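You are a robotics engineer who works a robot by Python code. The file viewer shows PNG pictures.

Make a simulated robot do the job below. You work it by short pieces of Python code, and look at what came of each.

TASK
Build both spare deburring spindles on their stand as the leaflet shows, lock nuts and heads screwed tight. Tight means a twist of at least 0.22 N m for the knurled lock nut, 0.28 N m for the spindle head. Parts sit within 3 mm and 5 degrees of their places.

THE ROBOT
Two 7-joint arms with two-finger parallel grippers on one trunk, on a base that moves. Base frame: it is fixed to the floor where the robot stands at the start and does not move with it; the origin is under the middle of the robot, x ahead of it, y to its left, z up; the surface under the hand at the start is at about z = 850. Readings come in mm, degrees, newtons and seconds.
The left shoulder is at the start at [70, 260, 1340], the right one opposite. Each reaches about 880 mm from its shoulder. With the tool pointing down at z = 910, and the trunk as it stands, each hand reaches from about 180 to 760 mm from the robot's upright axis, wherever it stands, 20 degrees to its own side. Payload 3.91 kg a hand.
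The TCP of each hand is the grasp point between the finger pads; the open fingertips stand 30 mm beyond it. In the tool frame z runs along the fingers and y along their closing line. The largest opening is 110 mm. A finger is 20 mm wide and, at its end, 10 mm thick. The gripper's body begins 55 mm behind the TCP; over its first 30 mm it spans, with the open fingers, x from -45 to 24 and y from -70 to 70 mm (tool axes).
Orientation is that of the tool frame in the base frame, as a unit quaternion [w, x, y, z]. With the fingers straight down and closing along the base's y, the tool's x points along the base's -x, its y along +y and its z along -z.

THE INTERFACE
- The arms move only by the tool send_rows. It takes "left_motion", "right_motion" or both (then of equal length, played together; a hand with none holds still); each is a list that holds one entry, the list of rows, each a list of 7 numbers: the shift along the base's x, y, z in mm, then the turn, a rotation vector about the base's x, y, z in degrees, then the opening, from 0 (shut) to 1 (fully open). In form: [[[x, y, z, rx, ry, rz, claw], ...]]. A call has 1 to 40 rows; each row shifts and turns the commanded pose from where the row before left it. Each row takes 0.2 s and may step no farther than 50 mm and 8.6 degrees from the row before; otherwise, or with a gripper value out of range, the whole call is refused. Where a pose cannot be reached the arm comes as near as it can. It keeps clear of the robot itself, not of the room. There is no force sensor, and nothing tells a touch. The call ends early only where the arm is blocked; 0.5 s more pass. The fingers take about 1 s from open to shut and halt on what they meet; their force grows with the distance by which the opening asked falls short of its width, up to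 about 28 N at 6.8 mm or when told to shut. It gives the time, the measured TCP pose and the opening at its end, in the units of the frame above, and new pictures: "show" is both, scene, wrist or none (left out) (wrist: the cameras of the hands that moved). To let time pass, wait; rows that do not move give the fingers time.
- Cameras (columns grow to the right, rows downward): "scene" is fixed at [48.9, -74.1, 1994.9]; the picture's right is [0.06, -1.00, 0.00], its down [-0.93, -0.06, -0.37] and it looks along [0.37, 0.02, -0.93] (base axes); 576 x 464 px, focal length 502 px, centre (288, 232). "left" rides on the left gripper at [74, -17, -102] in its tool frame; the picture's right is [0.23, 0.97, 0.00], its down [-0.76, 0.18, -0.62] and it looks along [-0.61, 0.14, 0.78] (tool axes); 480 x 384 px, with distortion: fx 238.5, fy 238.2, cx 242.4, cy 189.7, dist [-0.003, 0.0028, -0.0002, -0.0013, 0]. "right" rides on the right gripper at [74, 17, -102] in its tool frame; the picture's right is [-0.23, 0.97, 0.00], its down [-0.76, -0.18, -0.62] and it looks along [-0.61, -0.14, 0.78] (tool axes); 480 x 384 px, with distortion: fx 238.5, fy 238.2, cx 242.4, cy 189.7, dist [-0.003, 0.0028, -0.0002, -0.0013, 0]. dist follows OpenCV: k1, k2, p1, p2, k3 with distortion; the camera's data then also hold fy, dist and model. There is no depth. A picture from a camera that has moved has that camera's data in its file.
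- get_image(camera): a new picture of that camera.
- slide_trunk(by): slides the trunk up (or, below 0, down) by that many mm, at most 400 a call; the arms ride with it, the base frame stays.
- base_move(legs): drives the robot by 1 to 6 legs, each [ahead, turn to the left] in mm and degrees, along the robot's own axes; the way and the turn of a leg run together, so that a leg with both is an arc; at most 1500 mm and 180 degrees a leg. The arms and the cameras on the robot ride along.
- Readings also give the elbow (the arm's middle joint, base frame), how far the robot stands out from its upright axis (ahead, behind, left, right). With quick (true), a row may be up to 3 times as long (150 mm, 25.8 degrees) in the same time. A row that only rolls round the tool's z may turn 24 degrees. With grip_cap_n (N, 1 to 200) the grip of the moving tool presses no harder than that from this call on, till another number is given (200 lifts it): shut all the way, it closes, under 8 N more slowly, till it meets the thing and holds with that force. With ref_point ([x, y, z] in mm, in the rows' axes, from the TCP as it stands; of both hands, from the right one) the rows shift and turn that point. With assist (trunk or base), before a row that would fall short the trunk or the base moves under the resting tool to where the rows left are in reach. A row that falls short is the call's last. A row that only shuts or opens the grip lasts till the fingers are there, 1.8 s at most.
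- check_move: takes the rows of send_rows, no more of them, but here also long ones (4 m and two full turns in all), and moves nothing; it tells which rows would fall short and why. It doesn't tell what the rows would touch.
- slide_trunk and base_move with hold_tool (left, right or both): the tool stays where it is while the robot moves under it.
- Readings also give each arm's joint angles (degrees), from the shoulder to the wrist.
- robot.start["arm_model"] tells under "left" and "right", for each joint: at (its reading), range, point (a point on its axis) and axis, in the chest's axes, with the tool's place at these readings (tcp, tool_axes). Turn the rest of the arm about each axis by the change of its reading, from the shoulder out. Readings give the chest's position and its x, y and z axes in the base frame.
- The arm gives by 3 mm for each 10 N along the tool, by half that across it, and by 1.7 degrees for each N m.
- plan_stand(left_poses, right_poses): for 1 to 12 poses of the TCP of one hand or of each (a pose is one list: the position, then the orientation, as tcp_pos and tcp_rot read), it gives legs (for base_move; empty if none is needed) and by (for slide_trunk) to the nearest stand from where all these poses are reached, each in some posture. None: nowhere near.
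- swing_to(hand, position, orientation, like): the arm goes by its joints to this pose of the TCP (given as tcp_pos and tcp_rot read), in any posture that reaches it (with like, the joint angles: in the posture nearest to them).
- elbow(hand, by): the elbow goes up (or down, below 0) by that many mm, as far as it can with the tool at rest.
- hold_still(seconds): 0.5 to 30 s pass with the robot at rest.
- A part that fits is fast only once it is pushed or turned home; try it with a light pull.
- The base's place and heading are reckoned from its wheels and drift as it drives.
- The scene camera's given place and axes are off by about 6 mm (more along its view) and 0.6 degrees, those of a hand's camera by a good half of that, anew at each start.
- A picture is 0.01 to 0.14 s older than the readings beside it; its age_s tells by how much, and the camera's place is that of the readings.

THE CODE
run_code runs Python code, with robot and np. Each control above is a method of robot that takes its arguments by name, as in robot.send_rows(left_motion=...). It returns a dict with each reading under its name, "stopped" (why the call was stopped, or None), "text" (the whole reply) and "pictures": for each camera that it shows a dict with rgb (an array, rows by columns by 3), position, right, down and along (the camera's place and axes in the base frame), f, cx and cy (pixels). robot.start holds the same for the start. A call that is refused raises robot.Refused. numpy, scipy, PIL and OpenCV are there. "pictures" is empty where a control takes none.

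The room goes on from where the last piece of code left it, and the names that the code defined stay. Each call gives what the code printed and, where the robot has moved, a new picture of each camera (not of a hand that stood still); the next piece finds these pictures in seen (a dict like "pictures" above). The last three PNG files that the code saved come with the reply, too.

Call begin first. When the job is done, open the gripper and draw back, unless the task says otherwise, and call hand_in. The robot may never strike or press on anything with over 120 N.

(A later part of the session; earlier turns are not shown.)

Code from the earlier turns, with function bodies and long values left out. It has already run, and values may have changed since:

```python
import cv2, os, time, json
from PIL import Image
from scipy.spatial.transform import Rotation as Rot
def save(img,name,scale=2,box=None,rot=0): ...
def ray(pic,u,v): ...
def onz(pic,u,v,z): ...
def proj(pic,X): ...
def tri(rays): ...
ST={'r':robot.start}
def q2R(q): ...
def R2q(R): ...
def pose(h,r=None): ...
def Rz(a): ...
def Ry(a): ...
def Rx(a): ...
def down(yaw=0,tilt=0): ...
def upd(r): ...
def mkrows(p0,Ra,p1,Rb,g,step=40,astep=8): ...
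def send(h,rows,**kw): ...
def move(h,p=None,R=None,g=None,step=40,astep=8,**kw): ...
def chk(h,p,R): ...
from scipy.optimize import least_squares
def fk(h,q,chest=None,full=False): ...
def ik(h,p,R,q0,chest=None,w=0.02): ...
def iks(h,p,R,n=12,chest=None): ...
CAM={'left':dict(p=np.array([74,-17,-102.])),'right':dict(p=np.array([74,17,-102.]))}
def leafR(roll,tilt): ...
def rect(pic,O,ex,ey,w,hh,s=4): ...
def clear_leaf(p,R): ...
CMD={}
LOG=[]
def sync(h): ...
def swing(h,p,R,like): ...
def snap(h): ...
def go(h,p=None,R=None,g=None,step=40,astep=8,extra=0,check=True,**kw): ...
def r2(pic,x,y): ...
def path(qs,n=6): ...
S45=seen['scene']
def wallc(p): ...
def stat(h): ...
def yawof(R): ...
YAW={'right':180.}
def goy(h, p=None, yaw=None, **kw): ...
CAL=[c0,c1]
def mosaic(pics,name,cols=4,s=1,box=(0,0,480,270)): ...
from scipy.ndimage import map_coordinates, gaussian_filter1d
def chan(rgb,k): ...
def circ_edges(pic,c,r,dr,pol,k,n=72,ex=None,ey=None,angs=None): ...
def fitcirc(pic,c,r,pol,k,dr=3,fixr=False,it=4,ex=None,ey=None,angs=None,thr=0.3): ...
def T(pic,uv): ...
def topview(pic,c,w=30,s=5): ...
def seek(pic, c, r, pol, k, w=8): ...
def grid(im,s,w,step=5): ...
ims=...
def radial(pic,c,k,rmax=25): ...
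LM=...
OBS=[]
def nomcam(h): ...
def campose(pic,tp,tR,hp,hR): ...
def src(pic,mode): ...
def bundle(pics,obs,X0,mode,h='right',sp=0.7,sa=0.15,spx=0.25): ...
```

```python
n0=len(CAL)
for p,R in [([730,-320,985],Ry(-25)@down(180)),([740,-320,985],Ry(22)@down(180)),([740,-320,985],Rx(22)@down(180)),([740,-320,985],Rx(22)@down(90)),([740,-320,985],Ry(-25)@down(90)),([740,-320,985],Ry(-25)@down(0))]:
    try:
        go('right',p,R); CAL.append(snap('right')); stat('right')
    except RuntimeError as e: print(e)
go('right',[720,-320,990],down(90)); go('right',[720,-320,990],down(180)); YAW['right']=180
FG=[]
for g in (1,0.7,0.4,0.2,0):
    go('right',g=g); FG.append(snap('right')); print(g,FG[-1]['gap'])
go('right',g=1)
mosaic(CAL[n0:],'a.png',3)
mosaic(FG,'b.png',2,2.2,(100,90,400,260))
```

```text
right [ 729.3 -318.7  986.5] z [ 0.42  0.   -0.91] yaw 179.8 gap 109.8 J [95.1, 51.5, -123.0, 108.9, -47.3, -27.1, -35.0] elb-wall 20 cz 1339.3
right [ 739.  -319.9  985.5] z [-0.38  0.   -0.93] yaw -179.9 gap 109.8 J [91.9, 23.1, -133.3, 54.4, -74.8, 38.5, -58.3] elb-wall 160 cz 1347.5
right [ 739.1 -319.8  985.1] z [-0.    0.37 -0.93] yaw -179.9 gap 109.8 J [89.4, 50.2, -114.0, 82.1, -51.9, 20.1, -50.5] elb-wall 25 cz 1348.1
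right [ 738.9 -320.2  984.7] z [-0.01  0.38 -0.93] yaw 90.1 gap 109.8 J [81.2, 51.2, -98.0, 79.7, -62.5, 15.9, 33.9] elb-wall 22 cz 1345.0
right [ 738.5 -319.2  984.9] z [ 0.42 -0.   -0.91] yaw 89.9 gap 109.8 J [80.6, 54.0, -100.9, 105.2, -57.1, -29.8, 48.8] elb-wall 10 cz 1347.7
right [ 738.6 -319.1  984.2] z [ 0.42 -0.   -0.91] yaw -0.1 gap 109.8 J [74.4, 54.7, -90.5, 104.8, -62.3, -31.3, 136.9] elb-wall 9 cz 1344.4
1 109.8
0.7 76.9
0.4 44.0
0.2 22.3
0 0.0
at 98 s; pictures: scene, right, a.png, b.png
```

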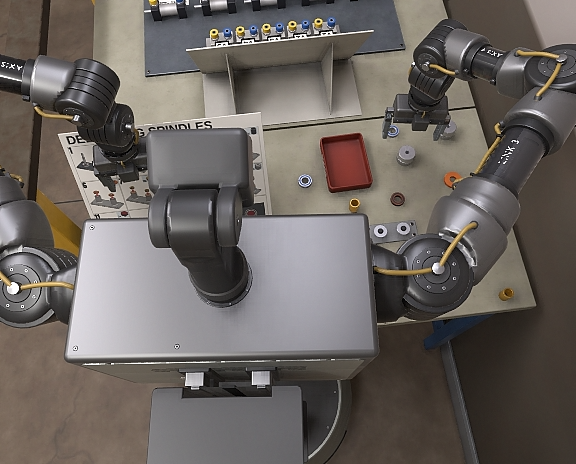

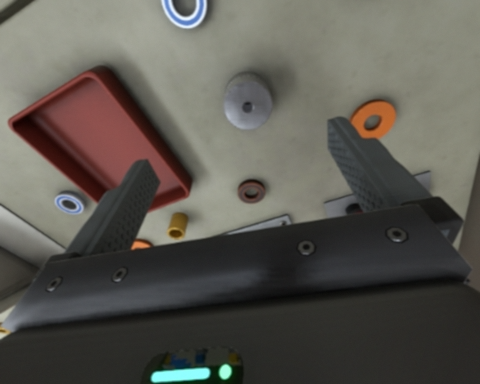

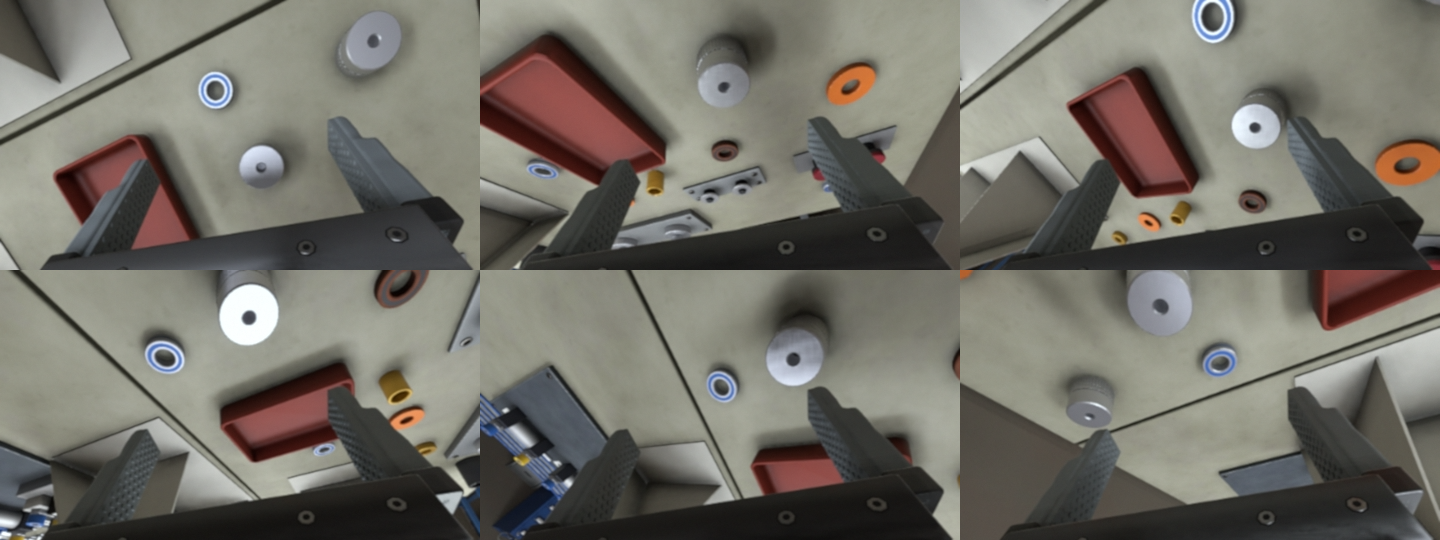

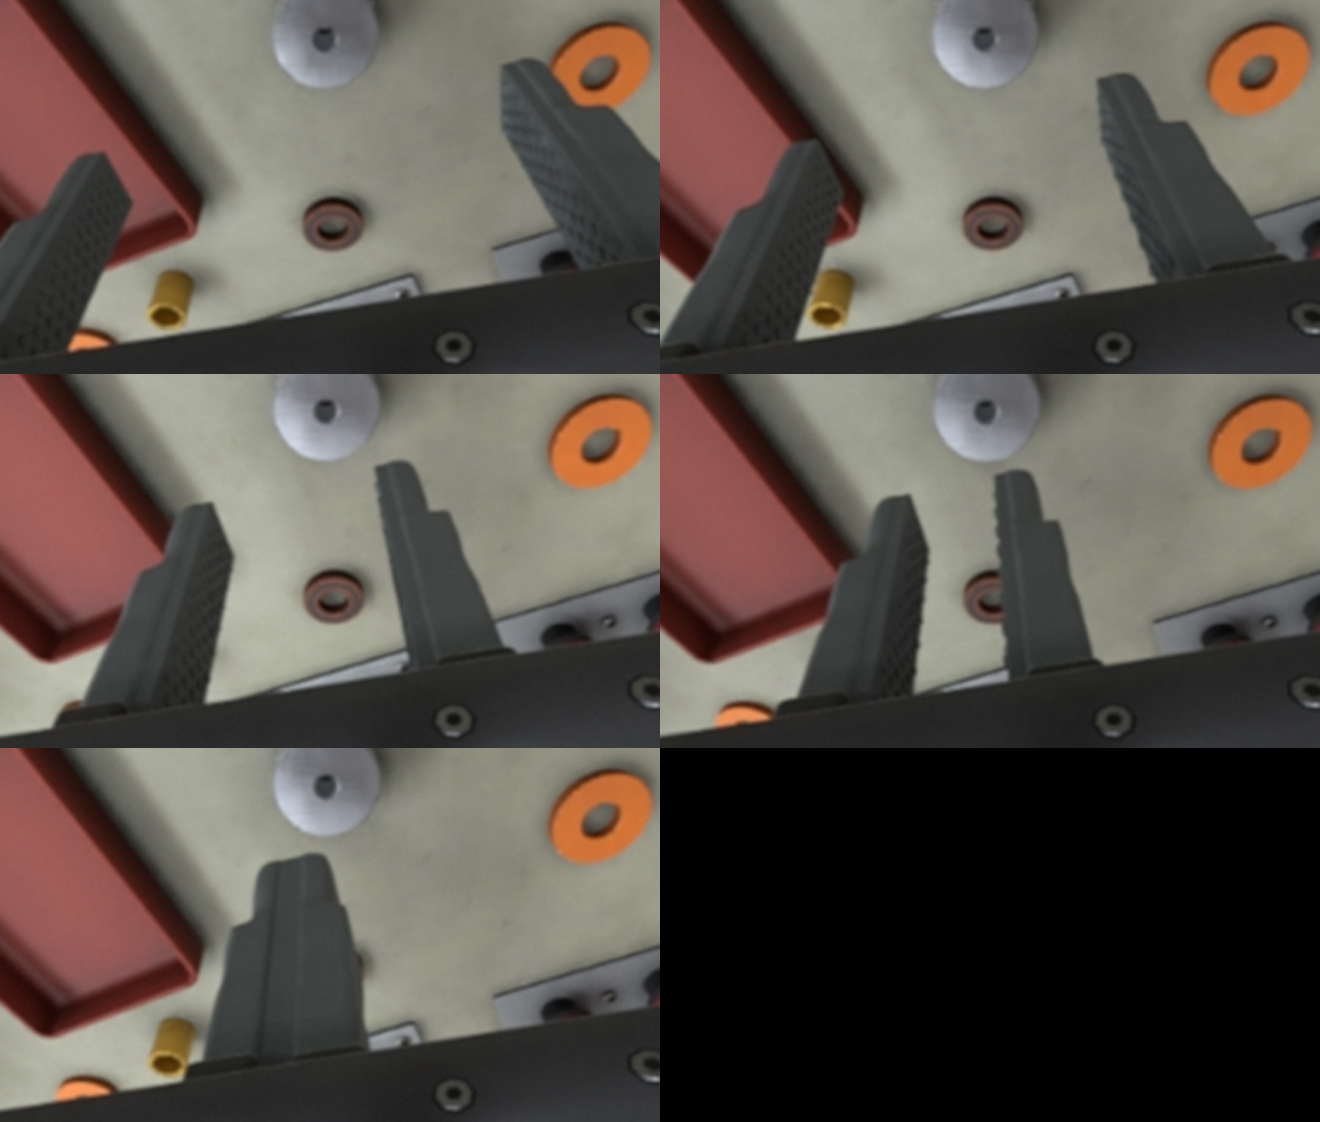

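```python
stat('right')
def avgpose(pic):
    a=[src(pic,m) for m in ('read','fk','cam')]; w=np.array([1,0.8,0.6]); w=w/w.sum()
    p=sum(wi*x[0] for wi,x in zip(w,a)); R=Rot.from_matrix([x[1] for x in a]).mean(w).as_matrix(); return p,R
_src=src
def src(pic,mode):
    if mode=='avg': return avgpose(pic)
    return _src(pic,mode)
hp,hR,X,d=bundle(CAL[:n0],OBS,{k:v[0] for k,v in LM.items()},'avg',sp=0.5,sa=0.1)
OBS=[]
LM={'headA':(X['headA'],20.4,-1,'b'),'bearB':(X['bearB'],15,-1,'blue'),'orB':(X['orB'],22.0,-1,'orange')}
for i,pic in enumerate(CAL):
    pc=campose(pic,*src(pic,'avg'),hp,hR)
    for nm,(c,r,pol,k) in LM.items():
        uv=proj(pc,c)[0]
        if not(10<uv[0]<470 and 10<uv[1]<240): continue
        if nm=='headA':
            f=fitcirc(pc,c,4.8,1,'gray',dr=2.5); f2=fitcirc(pc,f['c'],20.3,-1,'blue',dr=1.5)
            if f['n']<0.95: f=f2
        elif nm=='bearB':
            f=fitcirc(pc,c,15,-1,'blue',dr=2.5)
            if f is not None:
                f2=fitcirc(pc,f['c'],11.2,1,'blue',dr=1.5); f['uv']=(f['uv']+f2['uv'])/2
        else: f=fitcirc(pc,c,r,pol,k,dr=3)
        if f is None: continue
        good=f['n']>0.68
        print(i,nm,f['c']-c,'r %.2f n %.2f'%(f['r'],f['n']),good)
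        if good: OBS.append((i,nm,f['uv']))
hp,hR,X,d=bundle(CAL,OBS,{k:v[0] for k,v in LM.items()},'avg',sp=0.5,sa=0.1); print(X)
def toolcam(h,hp,hR): return campose(LOG[-1] if LOG[-1]['hand']==h else robot.start['pictures'][h],np.zeros(3),np.eye(3),hp,hR)
def mark(im,uvs,s,box=(0,0),col=(255,0,0),rad=2):
    for u,v in uvs: cv2.circle(im,(int(round((u-box[0]+0.5)*s-0.5)),int(round((v-box[1]+0.5)*s-0.5))),rad,col,-1)
    return im
def crop(pic,box,s): return cv2.resize(pic['rgb'][box[1]:box[3],box[0]:box[2]],None,fx=s,fy=s,interpolation=cv2.INTER_CUBIC)
tc=toolcam('right',hp,hR); ims=[]
for f in (FG[0],FG[2],FG[4]):
    b=(120,105,360,195); im=crop(f,b,5); g=f['gap']/2
    ims.append(mark(im,proj(tc,[[x,y,30] for x in (-10,10) for y in (-g,g)]),5,b))
mosaic(ims,'a.png',1)
```

```text
right [ 717.1 -319.6  989.4] z [-0.01 -0.01 -1.  ] yaw 179.8 gap 110.0 J [95.2, 43.0, -118.9, 91.8, -65.0, 3.0, -37.2] elb-wall 58 cz 1342.8
avg cost 13.0 he [-2.44  4.17  0.58 -0.06 -0.15  0.48] sd [0.63 0.62 4.01 0.09 0.12 0.4 ] px rms 0.08 pose rms [0.29 0.38 0.19 0.04 0.02 0.02]
0 headA [0.26 0.74 0.  ] r 5.04 n 1.00 True
0 orB [0.13 0.14 0.  ] r 22.18 n 0.81 True
1 headA [-0.41  0.46  0.  ] r 4.68 n 1.00 True
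1 bearB [-0.35  0.25  0.  ] r 14.80 n 0.72 True
1 orB [-0.57  0.08  0.  ] r 22.23 n 0.46 False
2 headA [-0.58 -0.65  0.  ] r 4.84 n 1.00 True
2 bearB [-0.53 -0.74  0.  ] r 14.78 n 1.00 True
2 orB [ 0.82 -2.26  0.  ] r 20.19 n 0.26 False
3 headA [ 0.25 -0.11  0.  ] r 20.55 n 0.82 True
3 orB [ 0.07 -0.48  0.  ] r 21.90 n 0.85 True
4 headA [0.49 0.24 0.  ] r 20.72 n 0.86 True
4 bearB [0.52 0.18 0.  ] r 14.74 n 1.00 True
4 orB [ 0.19 -0.17  0.  ] r 22.06 n 0.78 True
5 headA [-0.06  1.17  0.  ] r 4.78 n 0.96 True
5 bearB [0.08 0.78 0.  ] r 14.95 n 0.83 True
5 orB [0.19 1.19 0.  ] r 22.11 n 0.78 True
6 headA [ 0.32 -0.38  0.  ] r 4.50 n 1.00 True
6 bearB [ 0.28 -0.5   0.  ] r 14.79 n 1.00 True
6 orB [ 0.65 -0.61  0.  ] r 22.11 n 0.65 False
7 headA [ 0.13 -0.29  0.  ] r 4.68 n 1.00 True
7 bearB [ 0.21 -0.1   0.  ] r 15.49 n 0.99 True
8 headA [-0.69  0.2   0.  ] r 4.77 n 1.00 True
8 bearB [-0.59  0.2   0.  ] r 15.11 n 1.00 True
9 headA [-0.22 -0.4   0.  ] r 4.78 n 1.00 True
9 bearB [-0.35 -0.71  0.  ] r 15.23 n 1.00 True
10 headA [0.42 0.45 0.  ] r 4.67 n 1.00 True
10 bearB [0.5  0.03 0.  ] r 15.12 n 1.00 True
10 orB [0.21 0.52 0.  ] r 22.59 n 0.67 False
11 headA [-0.12 -0.86  0.  ] r 4.54 n 1.00 True
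11 bearB [-0.17 -1.2   0.  ] r 15.43 n 1.00 True
11 orB [ 0.22 -0.88  0.  ] r 22.13 n 0.85 True
12 headA [0.24 0.87 0.  ] r 4.78 n 1.00 True
12 bearB [0.2  0.86 0.  ] r 14.83 n 1.00 True
12 orB [0.11 0.39 0.  ] r 22.06 n 0.60 False
13 headA [-0.14  0.37  0.  ] r 4.80 n 1.00 True
13 orB [-0.    0.52  0.  ] r 21.65 n 0.71 True
14 headA [0.26 0.64 0.  ] r 4.84 n 1.00 True
14 bearB [-0.59  0.78  0.  ] r 14.86 n 1.00 True
14 orB [ 0.34 -0.66  0.  ] r 22.23 n 0.35 False
15 headA [-0.66 -0.16  0.  ] r 20.57 n 0.89 True
15 orB [-1.57 -1.31  0.  ] r 21.91 n 0.90 True
16 headA [-0.41  0.27  0.  ] r 4.75 n 1.00 True
16 bearB [-0.42  0.36  0.  ] r 14.83 n 0.72 True
16 orB [-0.59 -0.53  0.  ] r 21.96 n 0.72 True
17 headA [-0.4  -0.23  0.  ] r 4.82 n 1.00 True
17 bearB [-0.57 -0.26  0.  ] r 14.85 n 1.00 True
18 headA [-0.39  0.37  0.  ] r 4.84 n 1.00 True
18 bearB [-0.13  0.27  0.  ] r 15.19 n 1.00 True
19 headA [-0.77  1.01  0.  ] r 20.49 n 0.85 True
19 bearB [-0.69  0.65  0.  ] r 15.02 n 0.99 True
avg cost 18.8 he [-2.    3.5   1.   -0.11 -0.24  0.07] sd [0.58 0.45 0.77 0.08 0.12 0.2 ] px rms 0.09 pose rms [0.25 0.38 0.25 0.03 0.02 0.03]
{'headA': array([ 718.95, -328.8 ,  887.27]), 'bearB': array([ 798.82, -298.42,  861.89]), 'orB': array([ 663.62, -447.74,  859.  ])}
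at 98 s; pictures: a.png
```

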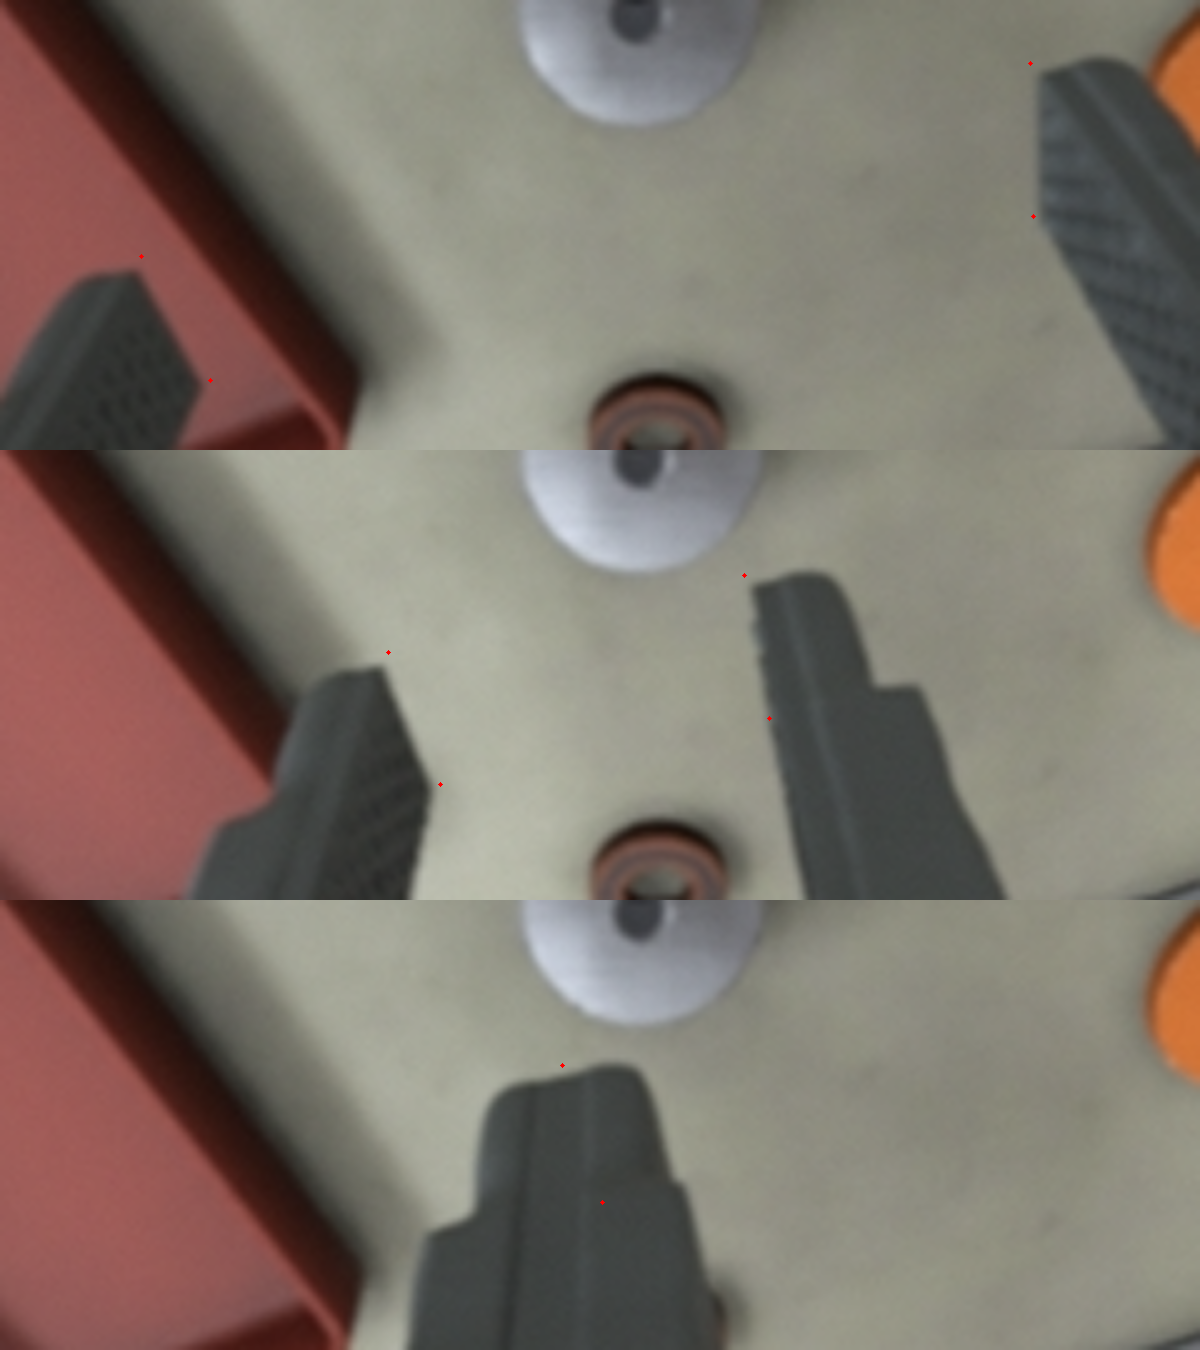

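```python
HE={'right':(hp,hR)}
def cal(pic,mode='avg'):
    if 'position0' not in pic:
        for k in ('position','right','down','along'): pic[k+'0']=pic[k]
    tp,tR=src(pic,mode); q=campose(pic,tp,tR,*HE[pic['hand']]); q['P']=tp; q['R']=tR; return q
def look(h='right'): return cal(snap(h))
CC=[]
for p,e in zip(CAL,d):
    tp,tR=src(p,'avg'); CC.append(campose(p,tp+e[:3],Rot.from_rotvec(np.radians(e[3:])).as_matrix()@tR,hp,hR))
def hpass(im): 
    g=im.astype(np.float32).mean(2); return cv2.GaussianBlur(g,(0,0),2)-cv2.GaussianBlur(g,(0,0),10)
for c in ([760,-385],[745,-265],[670,-385]):
    res=[]
    zs=np.arange(844,860,1.)
    use=[i for i,p in enumerate(CC) if all((170<u<320 and 5<v<215) or (5<u<470 and 5<v<105) for u,v in proj(p,[[c[0]+a,c[1]+b,850] for a in(-18,18) for b in (-18,18)]))]
    for z in zs:
        ims=[hpass(topview(CC[i],[*c,z],18,2)) for i in use]; ims=[(x-x.mean())/x.std() for x in ims]
        res.append(np.mean(ims,0).var())
    print(c,use,zs[np.argmax(res)],np.array(res).round(2))
```

```text
[760, -385] [1, 2, 3, 4, 5, 6, 7, 8, 10, 11, 16, 19] 852.0 [0.64 0.66 0.67 0.69 0.71 0.73 0.75 0.76 0.77 0.77 0.76 0.74 0.72 0.69 0.66 0.63]
[745, -265] [6, 7, 8, 9, 11, 14, 15, 16, 17, 18] 859.0 [0.47 0.51 0.54 0.59 0.65 0.72 0.76 0.8  0.83 0.85 0.86 0.87 0.88 0.89 0.89 0.9 ]
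[670, -385] [0, 1, 2, 3, 5, 6, 10, 11, 15] 852.0 [0.32 0.36 0.41 0.46 0.52 0.57 0.6  0.63 0.63 0.62 0.59 0.55 0.5  0.44 0.39 0.35]
at 98 s; pictures: none, as the robot has not moved
```

```python
ZT=852.
def elbc(): return wallc(ST['r']['right_elbow'])-80
def fit_bearing(pc,c,seekw=0):
    if seekw: c,_=seek(pc,c,15,-1,'blue',w=seekw)
    f=fitcirc(pc,c,15,-1,'blue',dr=2); f2=fitcirc(pc,f['c'],11.2,1,'blue',dr=1.5)
    return (f['c']+f2['c'])/2,(round(f['r'],2),round(f2['r'],2),round(f['n'],2),round(f2['n'],2))
bearB=X['bearB'].copy(); headA=X['headA'].copy(); orB=X['orB'].copy(); orB[2]=859
goy('right',[799,-298,950],90,g=0.5); stat('right')
goy('right',[799,-298,910]); stat('right')
def rel(pc,c): return pc['R'].T@(c-pc['P'])
for dlt in ([0,0,0],[0.5,0,0],[0.5,0,0],[0.5,0,0],[-0.5,0,0],[-0.5,0,0],[-0.5,0,0],[0,0.5,0],[0,0.5,0],[0,-0.5,0],[0,-0.5,0],[0,0,0]):
    go('right',CMD['right'][0]+dlt,check=False); pc=look(); c,info=fit_bearing(pc,bearB)
    print(CMD['right'][0],'avg-cmd',pc['P']-CMD['right'][0],'vis-cmd',(bearB-(c-pc['P']))-CMD['right'][0],info)
```

```text
right [ 798.3 -296.3  949.7] z [-0.  0. -1.] yaw 90.0 gap 55.5 J [82.5, 31.1, -105.1, 60.3, -70.3, 4.0, 34.7] elb-wall 120 cz 1345.6
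right [ 797.1 -297.8  911.1] z [-0.  0. -1.] yaw 90.3 gap 55.5 J [78.5, 29.2, -106.0, 55.3, -66.5, 4.0, 32.2] elb-wall 134 cz 1345.6
[ 799. -298.  910.] avg-cmd [-1.63  0.55  0.01] vis-cmd [-1.78 -0.58  0.01] (np.float64(15.8), np.float64(11.41), np.float64(0.25), np.float64(0.33))
[ 799.5 -298.   910. ] avg-cmd [-0.99  1.01  0.58] vis-cmd [-1.27  2.26  0.58] (np.float64(14.6), np.float64(12.2), np.float64(0.33), np.float64(0.38))
[ 800. -298.  910.] avg-cmd [-1.69  1.14  0.69] vis-cmd [-2.9  -0.05  0.69] (np.float64(16.47), np.float64(10.59), np.float64(0.33), np.float64(0.47))
[ 800.5 -298.   910. ] avg-cmd [-0.75 -0.3   0.33] vis-cmd [-0.73 -2.69  0.33] (np.float64(15.06), np.float64(11.29), np.float64(0.33), np.float64(0.36))
[ 800. -298.  910.] avg-cmd [-1.   -0.18  0.67] vis-cmd [-0.72  1.26  0.67] (np.float64(14.67), np.float64(11.86), np.float64(0.43), np.float64(0.32))
[ 799.5 -298.   910. ] avg-cmd [-0.45  0.22  1.09] vis-cmd [-1.3   0.2   1.09] (np.float64(14.52), np.float64(12.07), np.float64(0.43), np.float64(0.35))
[ 799. -298.  910.] avg-cmd [-1.01  0.41  1.29] vis-cmd [-1.72  1.33  1.29] (np.float64(15.63), np.float64(11.46), np.float64(0.26), np.float64(0.33))
[ 799.  -297.5  910. ] avg-cmd [-0.85 -0.27  1.28] vis-cmd [-2.01  0.93  1.28] (np.float64(15.63), np.float64(10.81), np.float64(0.43), np.float64(0.38))
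[ 799. -297.  910.] avg-cmd [-0.53  0.02  0.07] vis-cmd [-0.23  1.19  0.07] (np.float64(15.91), np.float64(10.99), np.float64(0.4), np.float64(0.32))
[ 799.  -297.5  910. ] avg-cmd [-0.46  0.07  0.13] vis-cmd [-1.68 -1.54  0.13] (np.float64(14.69), np.float64(10.29), np.float64(0.39), np.float64(0.39))
[ 799. -298.  910.] avg-cmd [-1.83 -0.53  0.11] vis-cmd [ 0.18 -0.42  0.11] (np.float64(15.31), np.float64(11.63), np.float64(0.39), np.float64(0.47))
[ 799. -298.  910.] avg-cmd [-1.86 -0.55  0.03] vis-cmd [-2.74 -1.52  0.03] (np.float64(14.62), np.float64(11.01), np.float64(0.44), np.float64(0.42))
at 107 s; pictures: scene, right
```

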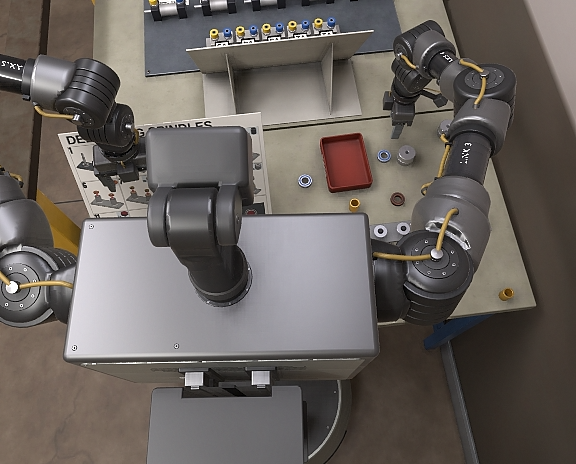

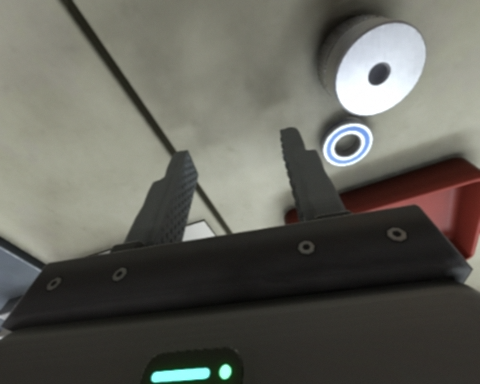

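```python
first=LOG[-12]
goy('right',[770,-298,980]); goy('right',[740,-300,980],180); stat('right')
pc=look(); c0_=onz(cal(first),348,144,862); print(c0_)
print(fit_bearing(pc,c0_,8)); print(fitcirc(pc,headA,4.8,1,'gray')['c'])
sc=snap('scene')
mosaic([crop(S45,(280,90,540,320),2.7),crop(sc,(280,90,540,320),2.7)],'a.png',2)
mosaic([first,pc],'b.png',2,1.5)
```

```text
right [ 737.8 -300.7  980.6] z [-0. -0. -1.] yaw -179.8 gap 55.5 J [96.1, 37.9, -122.5, 87.0, -61.8, 6.2, -36.7] elb-wall 81 cz 1337.9
[ 722.48 -275.56  862.  ]
(array([ 721.86, -275.77,  862.  ]), (np.float64(14.97), np.float64(11.15), np.float64(1.0), np.float64(1.0)))
[ 718.27 -328.7   887.27]
at 111 s; pictures: scene, right, a.png, b.png
```

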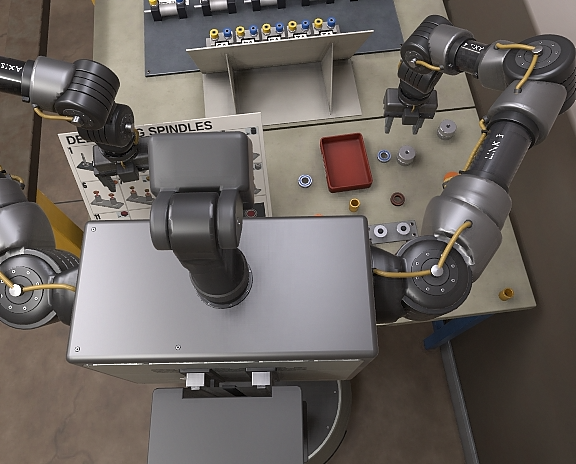

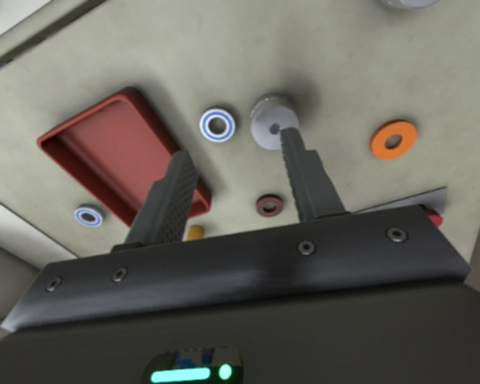

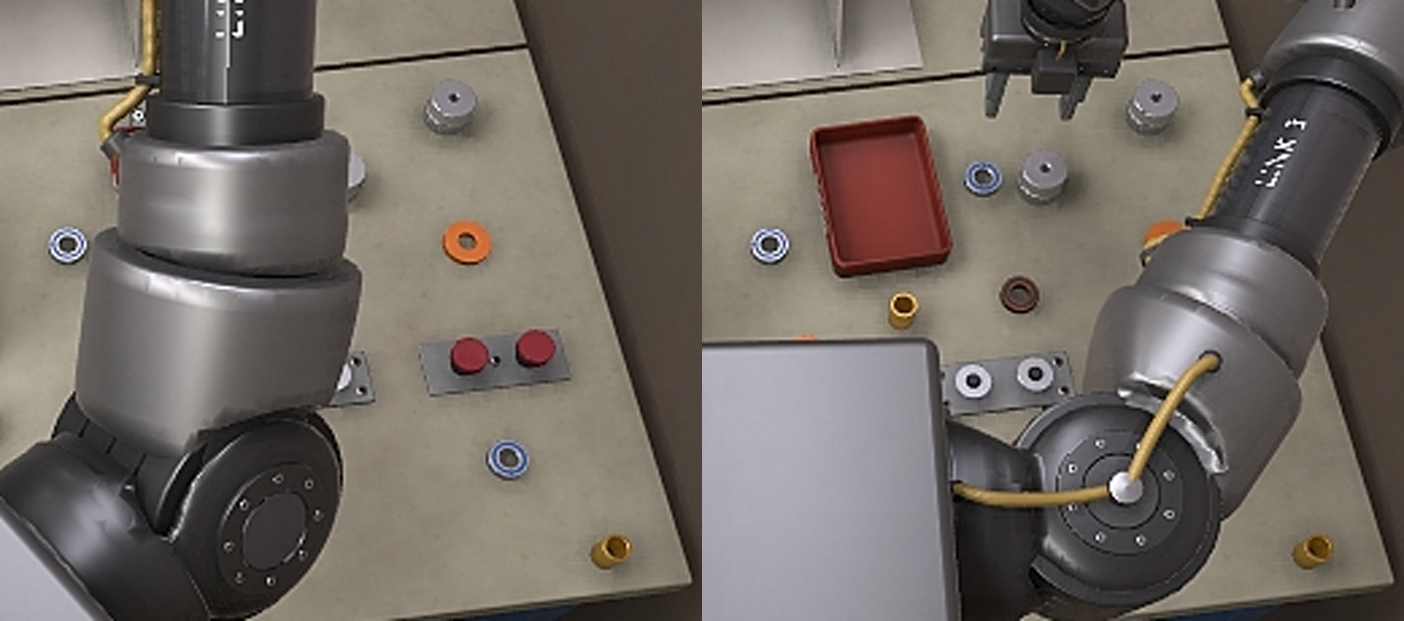

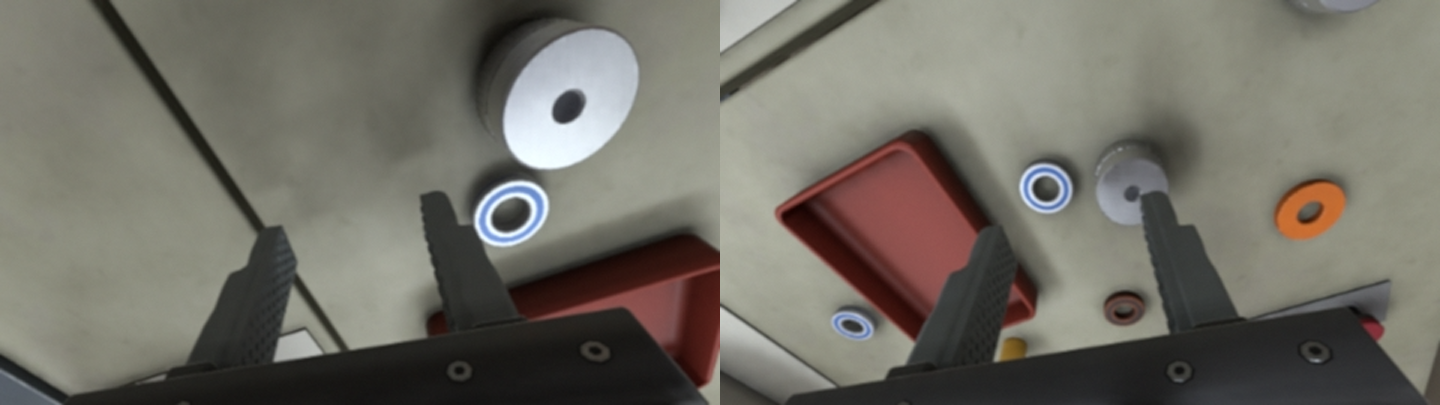

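```python
bearB=fit_bearing(pc,c0_,8)[0]
goy('right',[722,-276,960],92,g=0.5)
goy('right',[722,-276,915]); stat('right')
for dlt in ([0,0,0],[0.5,0,0],[0.5,0,0],[0.5,0,0],[-0.5,0,0],[-0.5,0,0],[-0.5,0,0],[0,0.5,0],[0,0.5,0],[0,-0.5,0],[0,-0.5,0],[0,0,0]):
    go('right',CMD['right'][0]+dlt,check=False); pc=look(); c,info=fit_bearing(pc,bearB)
    print(CMD['right'][0],'avg-cmd',pc['P']-CMD['right'][0],'vis-cmd',(bearB-(c-pc['P']))-CMD['right'][0],np.array(info),ST['r']['chest position'][2])
```

```text
right [ 721.4 -275.9  915.8] z [-0.  0. -1.] yaw 91.9 gap 55.5 J [83.1, 37.9, -110.7, 85.6, -64.8, -3.4, 50.0] elb-wall 79 cz 1333.0
[ 722. -276.  915.] avg-cmd [-1.29 -0.1   1.16] vis-cmd [-2.3  -0.96  1.16] [14.65 11.31  1.    1.  ] 1333.0
[ 722.5 -276.   915. ] avg-cmd [-1.22  0.35  0.53] vis-cmd [-1.59  0.22  0.53] [14.74 11.18  1.    1.  ] 1333.0
[ 723. -276.  915.] avg-cmd [-1.67 -0.11  0.5 ] vis-cmd [-1.86 -0.77  0.5 ] [14.75 11.18  1.    1.  ] 1333.0
[ 723.5 -276.   915. ] avg-cmd [-0.21  0.04  0.88] vis-cmd [-1.3  -1.11  0.88] [14.67 11.46  1.    1.  ] 1333.0
[ 723. -276.  915.] avg-cmd [-0.75 -0.79  1.56] vis-cmd [-1.65 -1.09  1.56] [14.79 11.23  1.    1.  ] 1333.0
[ 722.5 -276.   915. ] avg-cmd [-0.17 -0.79  1.57] vis-cmd [-1.05 -1.09  1.57] [14.78 11.28  1.    1.  ] 1333.0
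[ 722. -276.  915.] avg-cmd [-1.22  0.35 -0.18] vis-cmd [-1.27 -0.07 -0.18] [14.72 11.15  1.    1.  ] 1333.0
[ 722.  -275.5  915. ] avg-cmd [-1.22 -0.08 -0.18] vis-cmd [-1.35 -0.38 -0.18] [14.65 11.36  1.    1.  ] 1333.0
[ 722. -275.  915.] avg-cmd [0.34 0.82 0.8 ] vis-cmd [-0.31  0.08  0.8 ] [14.73 11.17  1.    1.  ] 1333.0
[ 722.  -275.5  915. ] avg-cmd [-0.82  0.21  1.38] vis-cmd [-1.05 -0.73  1.38] [14.72 11.39  1.    1.  ] 1333.0
[ 722. -276.  915.] avg-cmd [-0.7   0.74  1.3 ] vis-cmd [-1.01 -0.28  1.3 ] [14.69 11.42  1.    1.  ] 1333.0
[ 722. -276.  915.] avg-cmd [-0.77  0.7   1.3 ] vis-cmd [-1.09 -0.3   1.3 ] [14.71 11.39  1.    1.  ] 1333.0
at 120 s; pictures: scene, right
```

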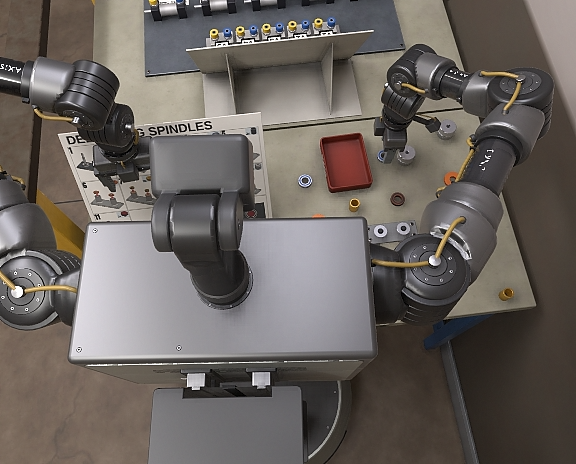

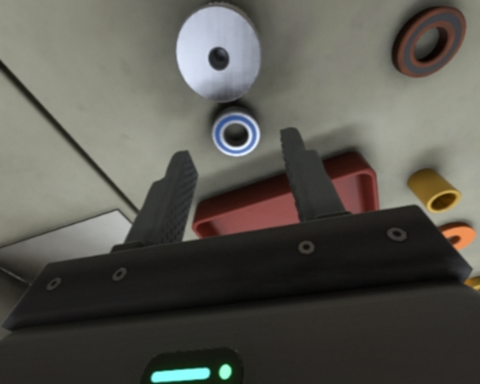

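```python
def grip(h,g,cap=None):
    kw={} if cap is None else dict(grip_cap_n=cap)
    r=send(h,[[0,0,0,0,0,0,float(g)]],**kw); return r[h+'_finger_gap']
def shift(h,d,**kw): return go(h,CMD[h][0]+np.array(d,float),**kw)
def align(h,fit,c,z,n=1,off=(0,0),**kw):
    # bring the tool axis over the part, at true height z
    for i in range(n):
        pc=look(h); c,info=fit(pc,c); d=c-pc['P']; d[2]=z-pc['P'][2]; d[:2]+=off
        print('  part',c,'shift',d,np.array(info))
        if np.linalg.norm(d[:2])>8: raise RuntimeError('part not where expected')
        shift(h,d,**kw)
    return c
c=align('right',fit_bearing,bearB,897,step=10)
c=align('right',fit_bearing,c,884,step=5)
pc=look(); print(pc['P'],fit_bearing(pc,c))
print(grip('right',0))
pc=look(); c2,info=fit_bearing(pc,c); print(pc['P'],rel(pc,c2),info)
shift('right',[0,0,40],step=15); pc2=look(); 
c3,info=fit_bearing(pc2,pc2['P']+pc2['R']@rel(pc,c2)); print(pc2['P'],rel(pc2,c3),info,pc2['gap'])
mosaic([pc,pc2],'a.png',2,4,(150,90,330,230))
```

```text
part [ 722.17 -274.77  862.  ] shift [  0.94   0.53 -19.3 ] [14.69 11.42  1.    1.  ]
  part [ 722.95 -275.29  862.  ] shift [  1.04  -0.92 -12.62] [14.58 11.49  1.    1.  ]
[ 723.82 -276.79  884.63] (array([ 722.89, -275.56,  862.  ]), (np.float64(14.57), np.float64(11.34), np.float64(1.0), np.float64(1.0)))
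33.1
[ 723.47 -276.82  884.26] [-1.18  0.02 22.26] (np.float64(14.55), np.float64(11.3), np.float64(1.0), np.float64(1.0))
[ 722.97 -276.08  924.1 ] [-1.15  0.07 22.26] (np.float64(14.66), np.float64(11.15), np.float64(1.0), np.float64(1.0)) 33.1
at 123 s; pictures: scene, right, a.png
```

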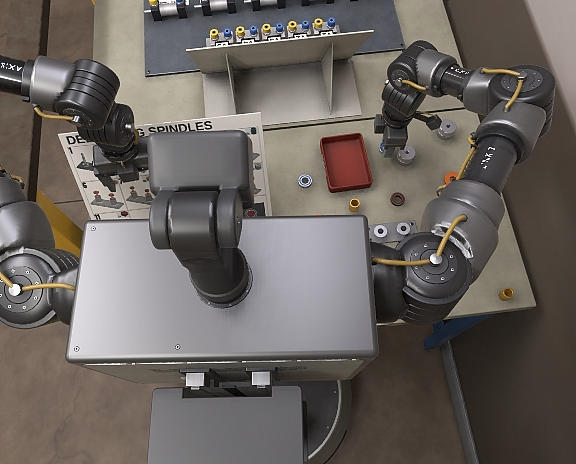

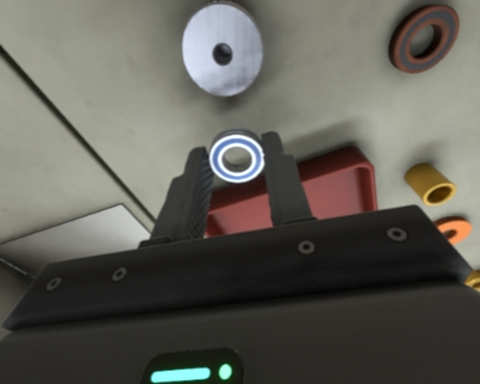

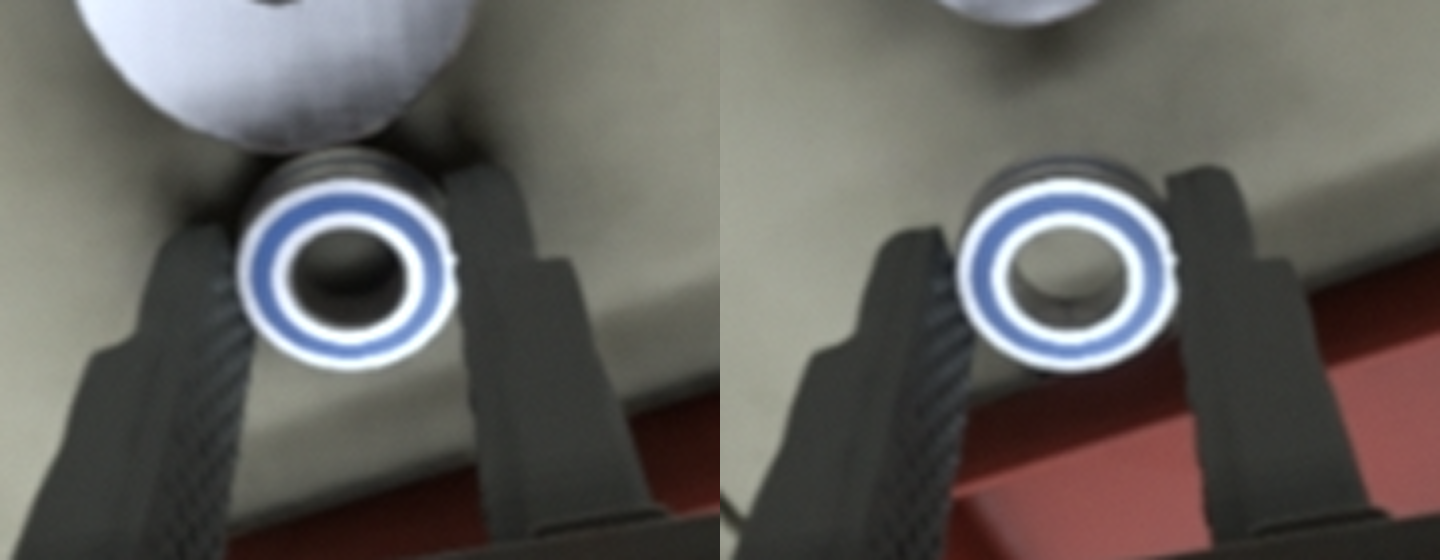

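```python
goy('right',[722,-276,980]); goy('right',[620,-230,990],180); stat('right')
goy('right',[530,-195,1000]); stat('right'); pc=look()
def ortho(pc,c,w,z=ZT,s=4):
    im=topview(pc,[c[0],c[1],z],w,s).copy()
    for x in range(int(np.ceil((c[0]-w)/50)*50),int(c[0]+w),50):
        r=int((c[0]+w-x)*s); im[r,::6]=(255,255,0); cv2.putText(im,str(x),(2,r-2),0,0.5,(255,255,0),1)
    for y in range(int(np.ceil((c[1]-w)/50)*50),int(c[1]+w),50):
        k=int((c[1]+w-y)*s); im[::6,min(k,im.shape[1]-1)]=(255,255,0); cv2.putText(im,str(y),(k+2,14),0,0.5,(255,255,0),1)
    return im
Image.fromarray(ortho(pc,[490,-200],141)).save('a.png')
```

```text
right [ 619.7 -229.6  992.1] z [-0. -0. -1.] yaw 179.9 gap 33.1 J [90.8, 40.0, -113.1, 116.5, -69.4, -9.3, -11.1] elb-wall 72 cz 1351.3
right [ 526.8 -194.8 1000.4] z [-0. -0. -1.] yaw 179.8 gap 33.1 J [93.0, 33.2, -116.9, 136.7, -70.4, -16.3, 14.3] elb-wall 108 cz 1345.6
at 128 s; pictures: scene, right, a.png
```

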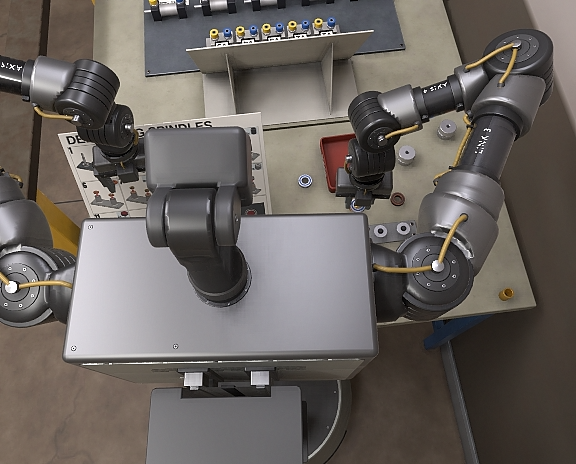

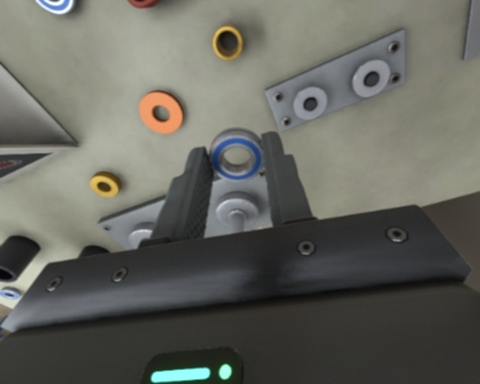

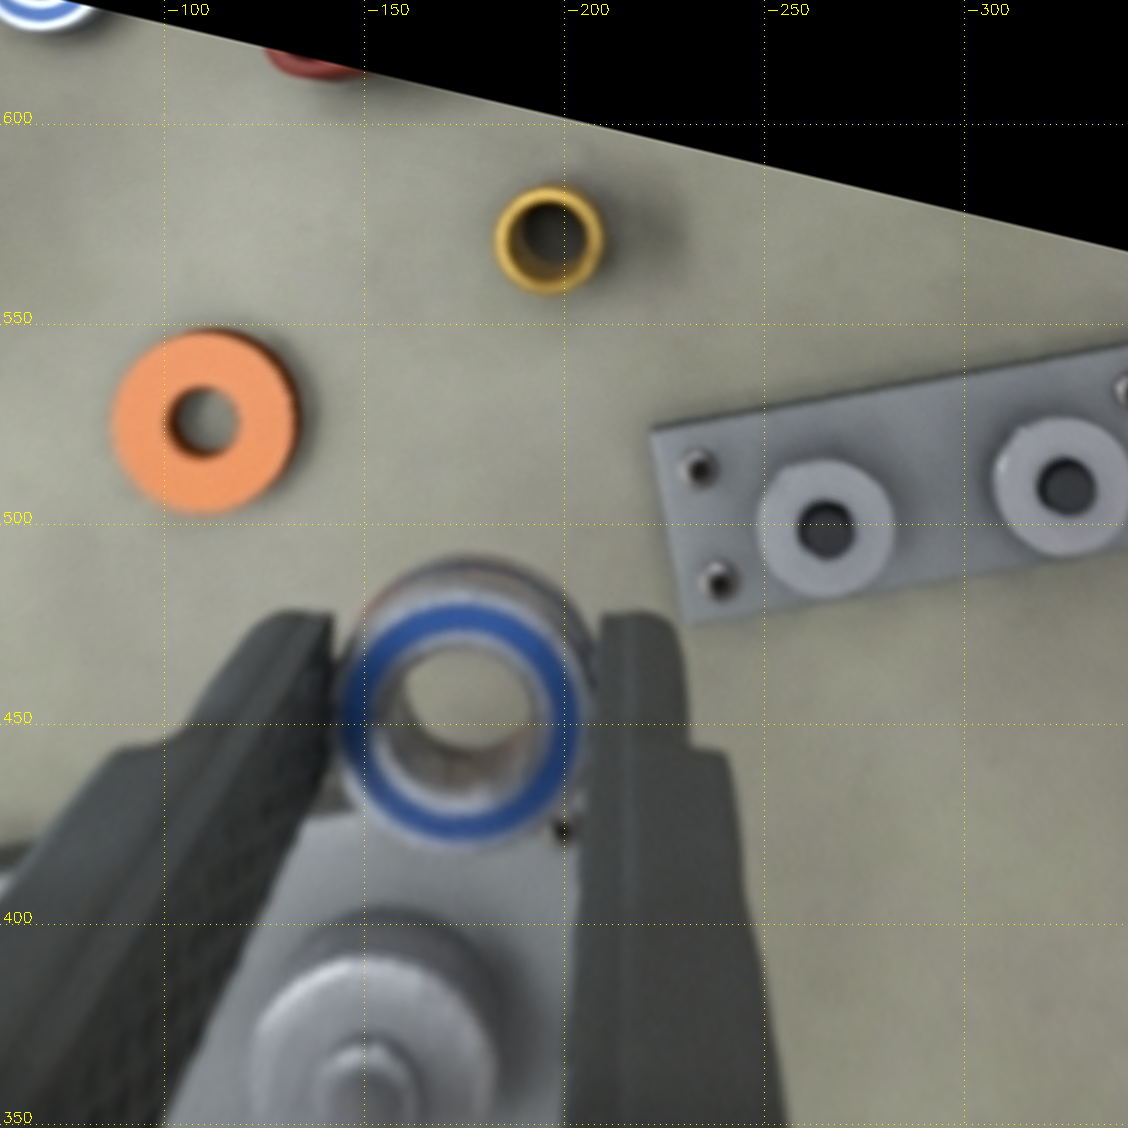

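```python
def settle_z(h,z,step=6):
    pc=look(h); dz=z-pc['P'][2]; shift(h,[0,0,dz],step=step); 
def putdown(h,xy,z,g,up=60):
    go(h,[xy[0],xy[1],z+25],step=30); go(h,[xy[0],xy[1],z+5],step=10); settle_z(h,z,3)
    pc=look(h); print('  down at',pc['P']); grip(h,g); pc=look(h); shift(h,[0,0,up],step=20); return pc
goy('right',[497,-175,960])
pc=putdown('right',[497,-175],884.2,0.45); stat('right')
pc=look(); bearB,info=fit_bearing(pc,np.array([495,-175,862.]),5); print(bearB,info)
goy('right',[560,-220,990]); goy('right',[700,-330,990],150); stat('right')
goy('right',[780,-400,970],170,g=0.6); stat('right'); pc=look()
Image.fromarray(ortho(pc,[760,-420],141,887)).save('a.png')
```

```text
down at [ 495.81 -174.78  884.31]
right [ 495.9 -176.1  945.2] z [-0. -0. -1.] yaw 179.8 gap 49.1 J [84.1, 27.4, -119.9, 134.9, -69.5, -26.2, 18.4] elb-wall 140 cz 1343.6
[ 494.04 -175.12  862.  ] (np.float64(14.77), np.float64(11.32), np.float64(1.0), np.float64(1.0))
right [ 699.8 -327.6  992. ] z [-0.01 -0.   -1.  ] yaw 150.1 gap 49.1 J [93.4, 46.6, -115.2, 95.7, -67.4, 0.3, -7.5] elb-wall 40 cz 1344.8
right [ 779.6 -400.   970.6] z [-0.  0. -1.] yaw 170.0 gap 66.3 J [90.5, 40.5, -122.0, 65.3, -60.9, 13.2, -48.0] elb-wall 68 cz 1353.8
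at 137 s; pictures: scene, right, a.png
```

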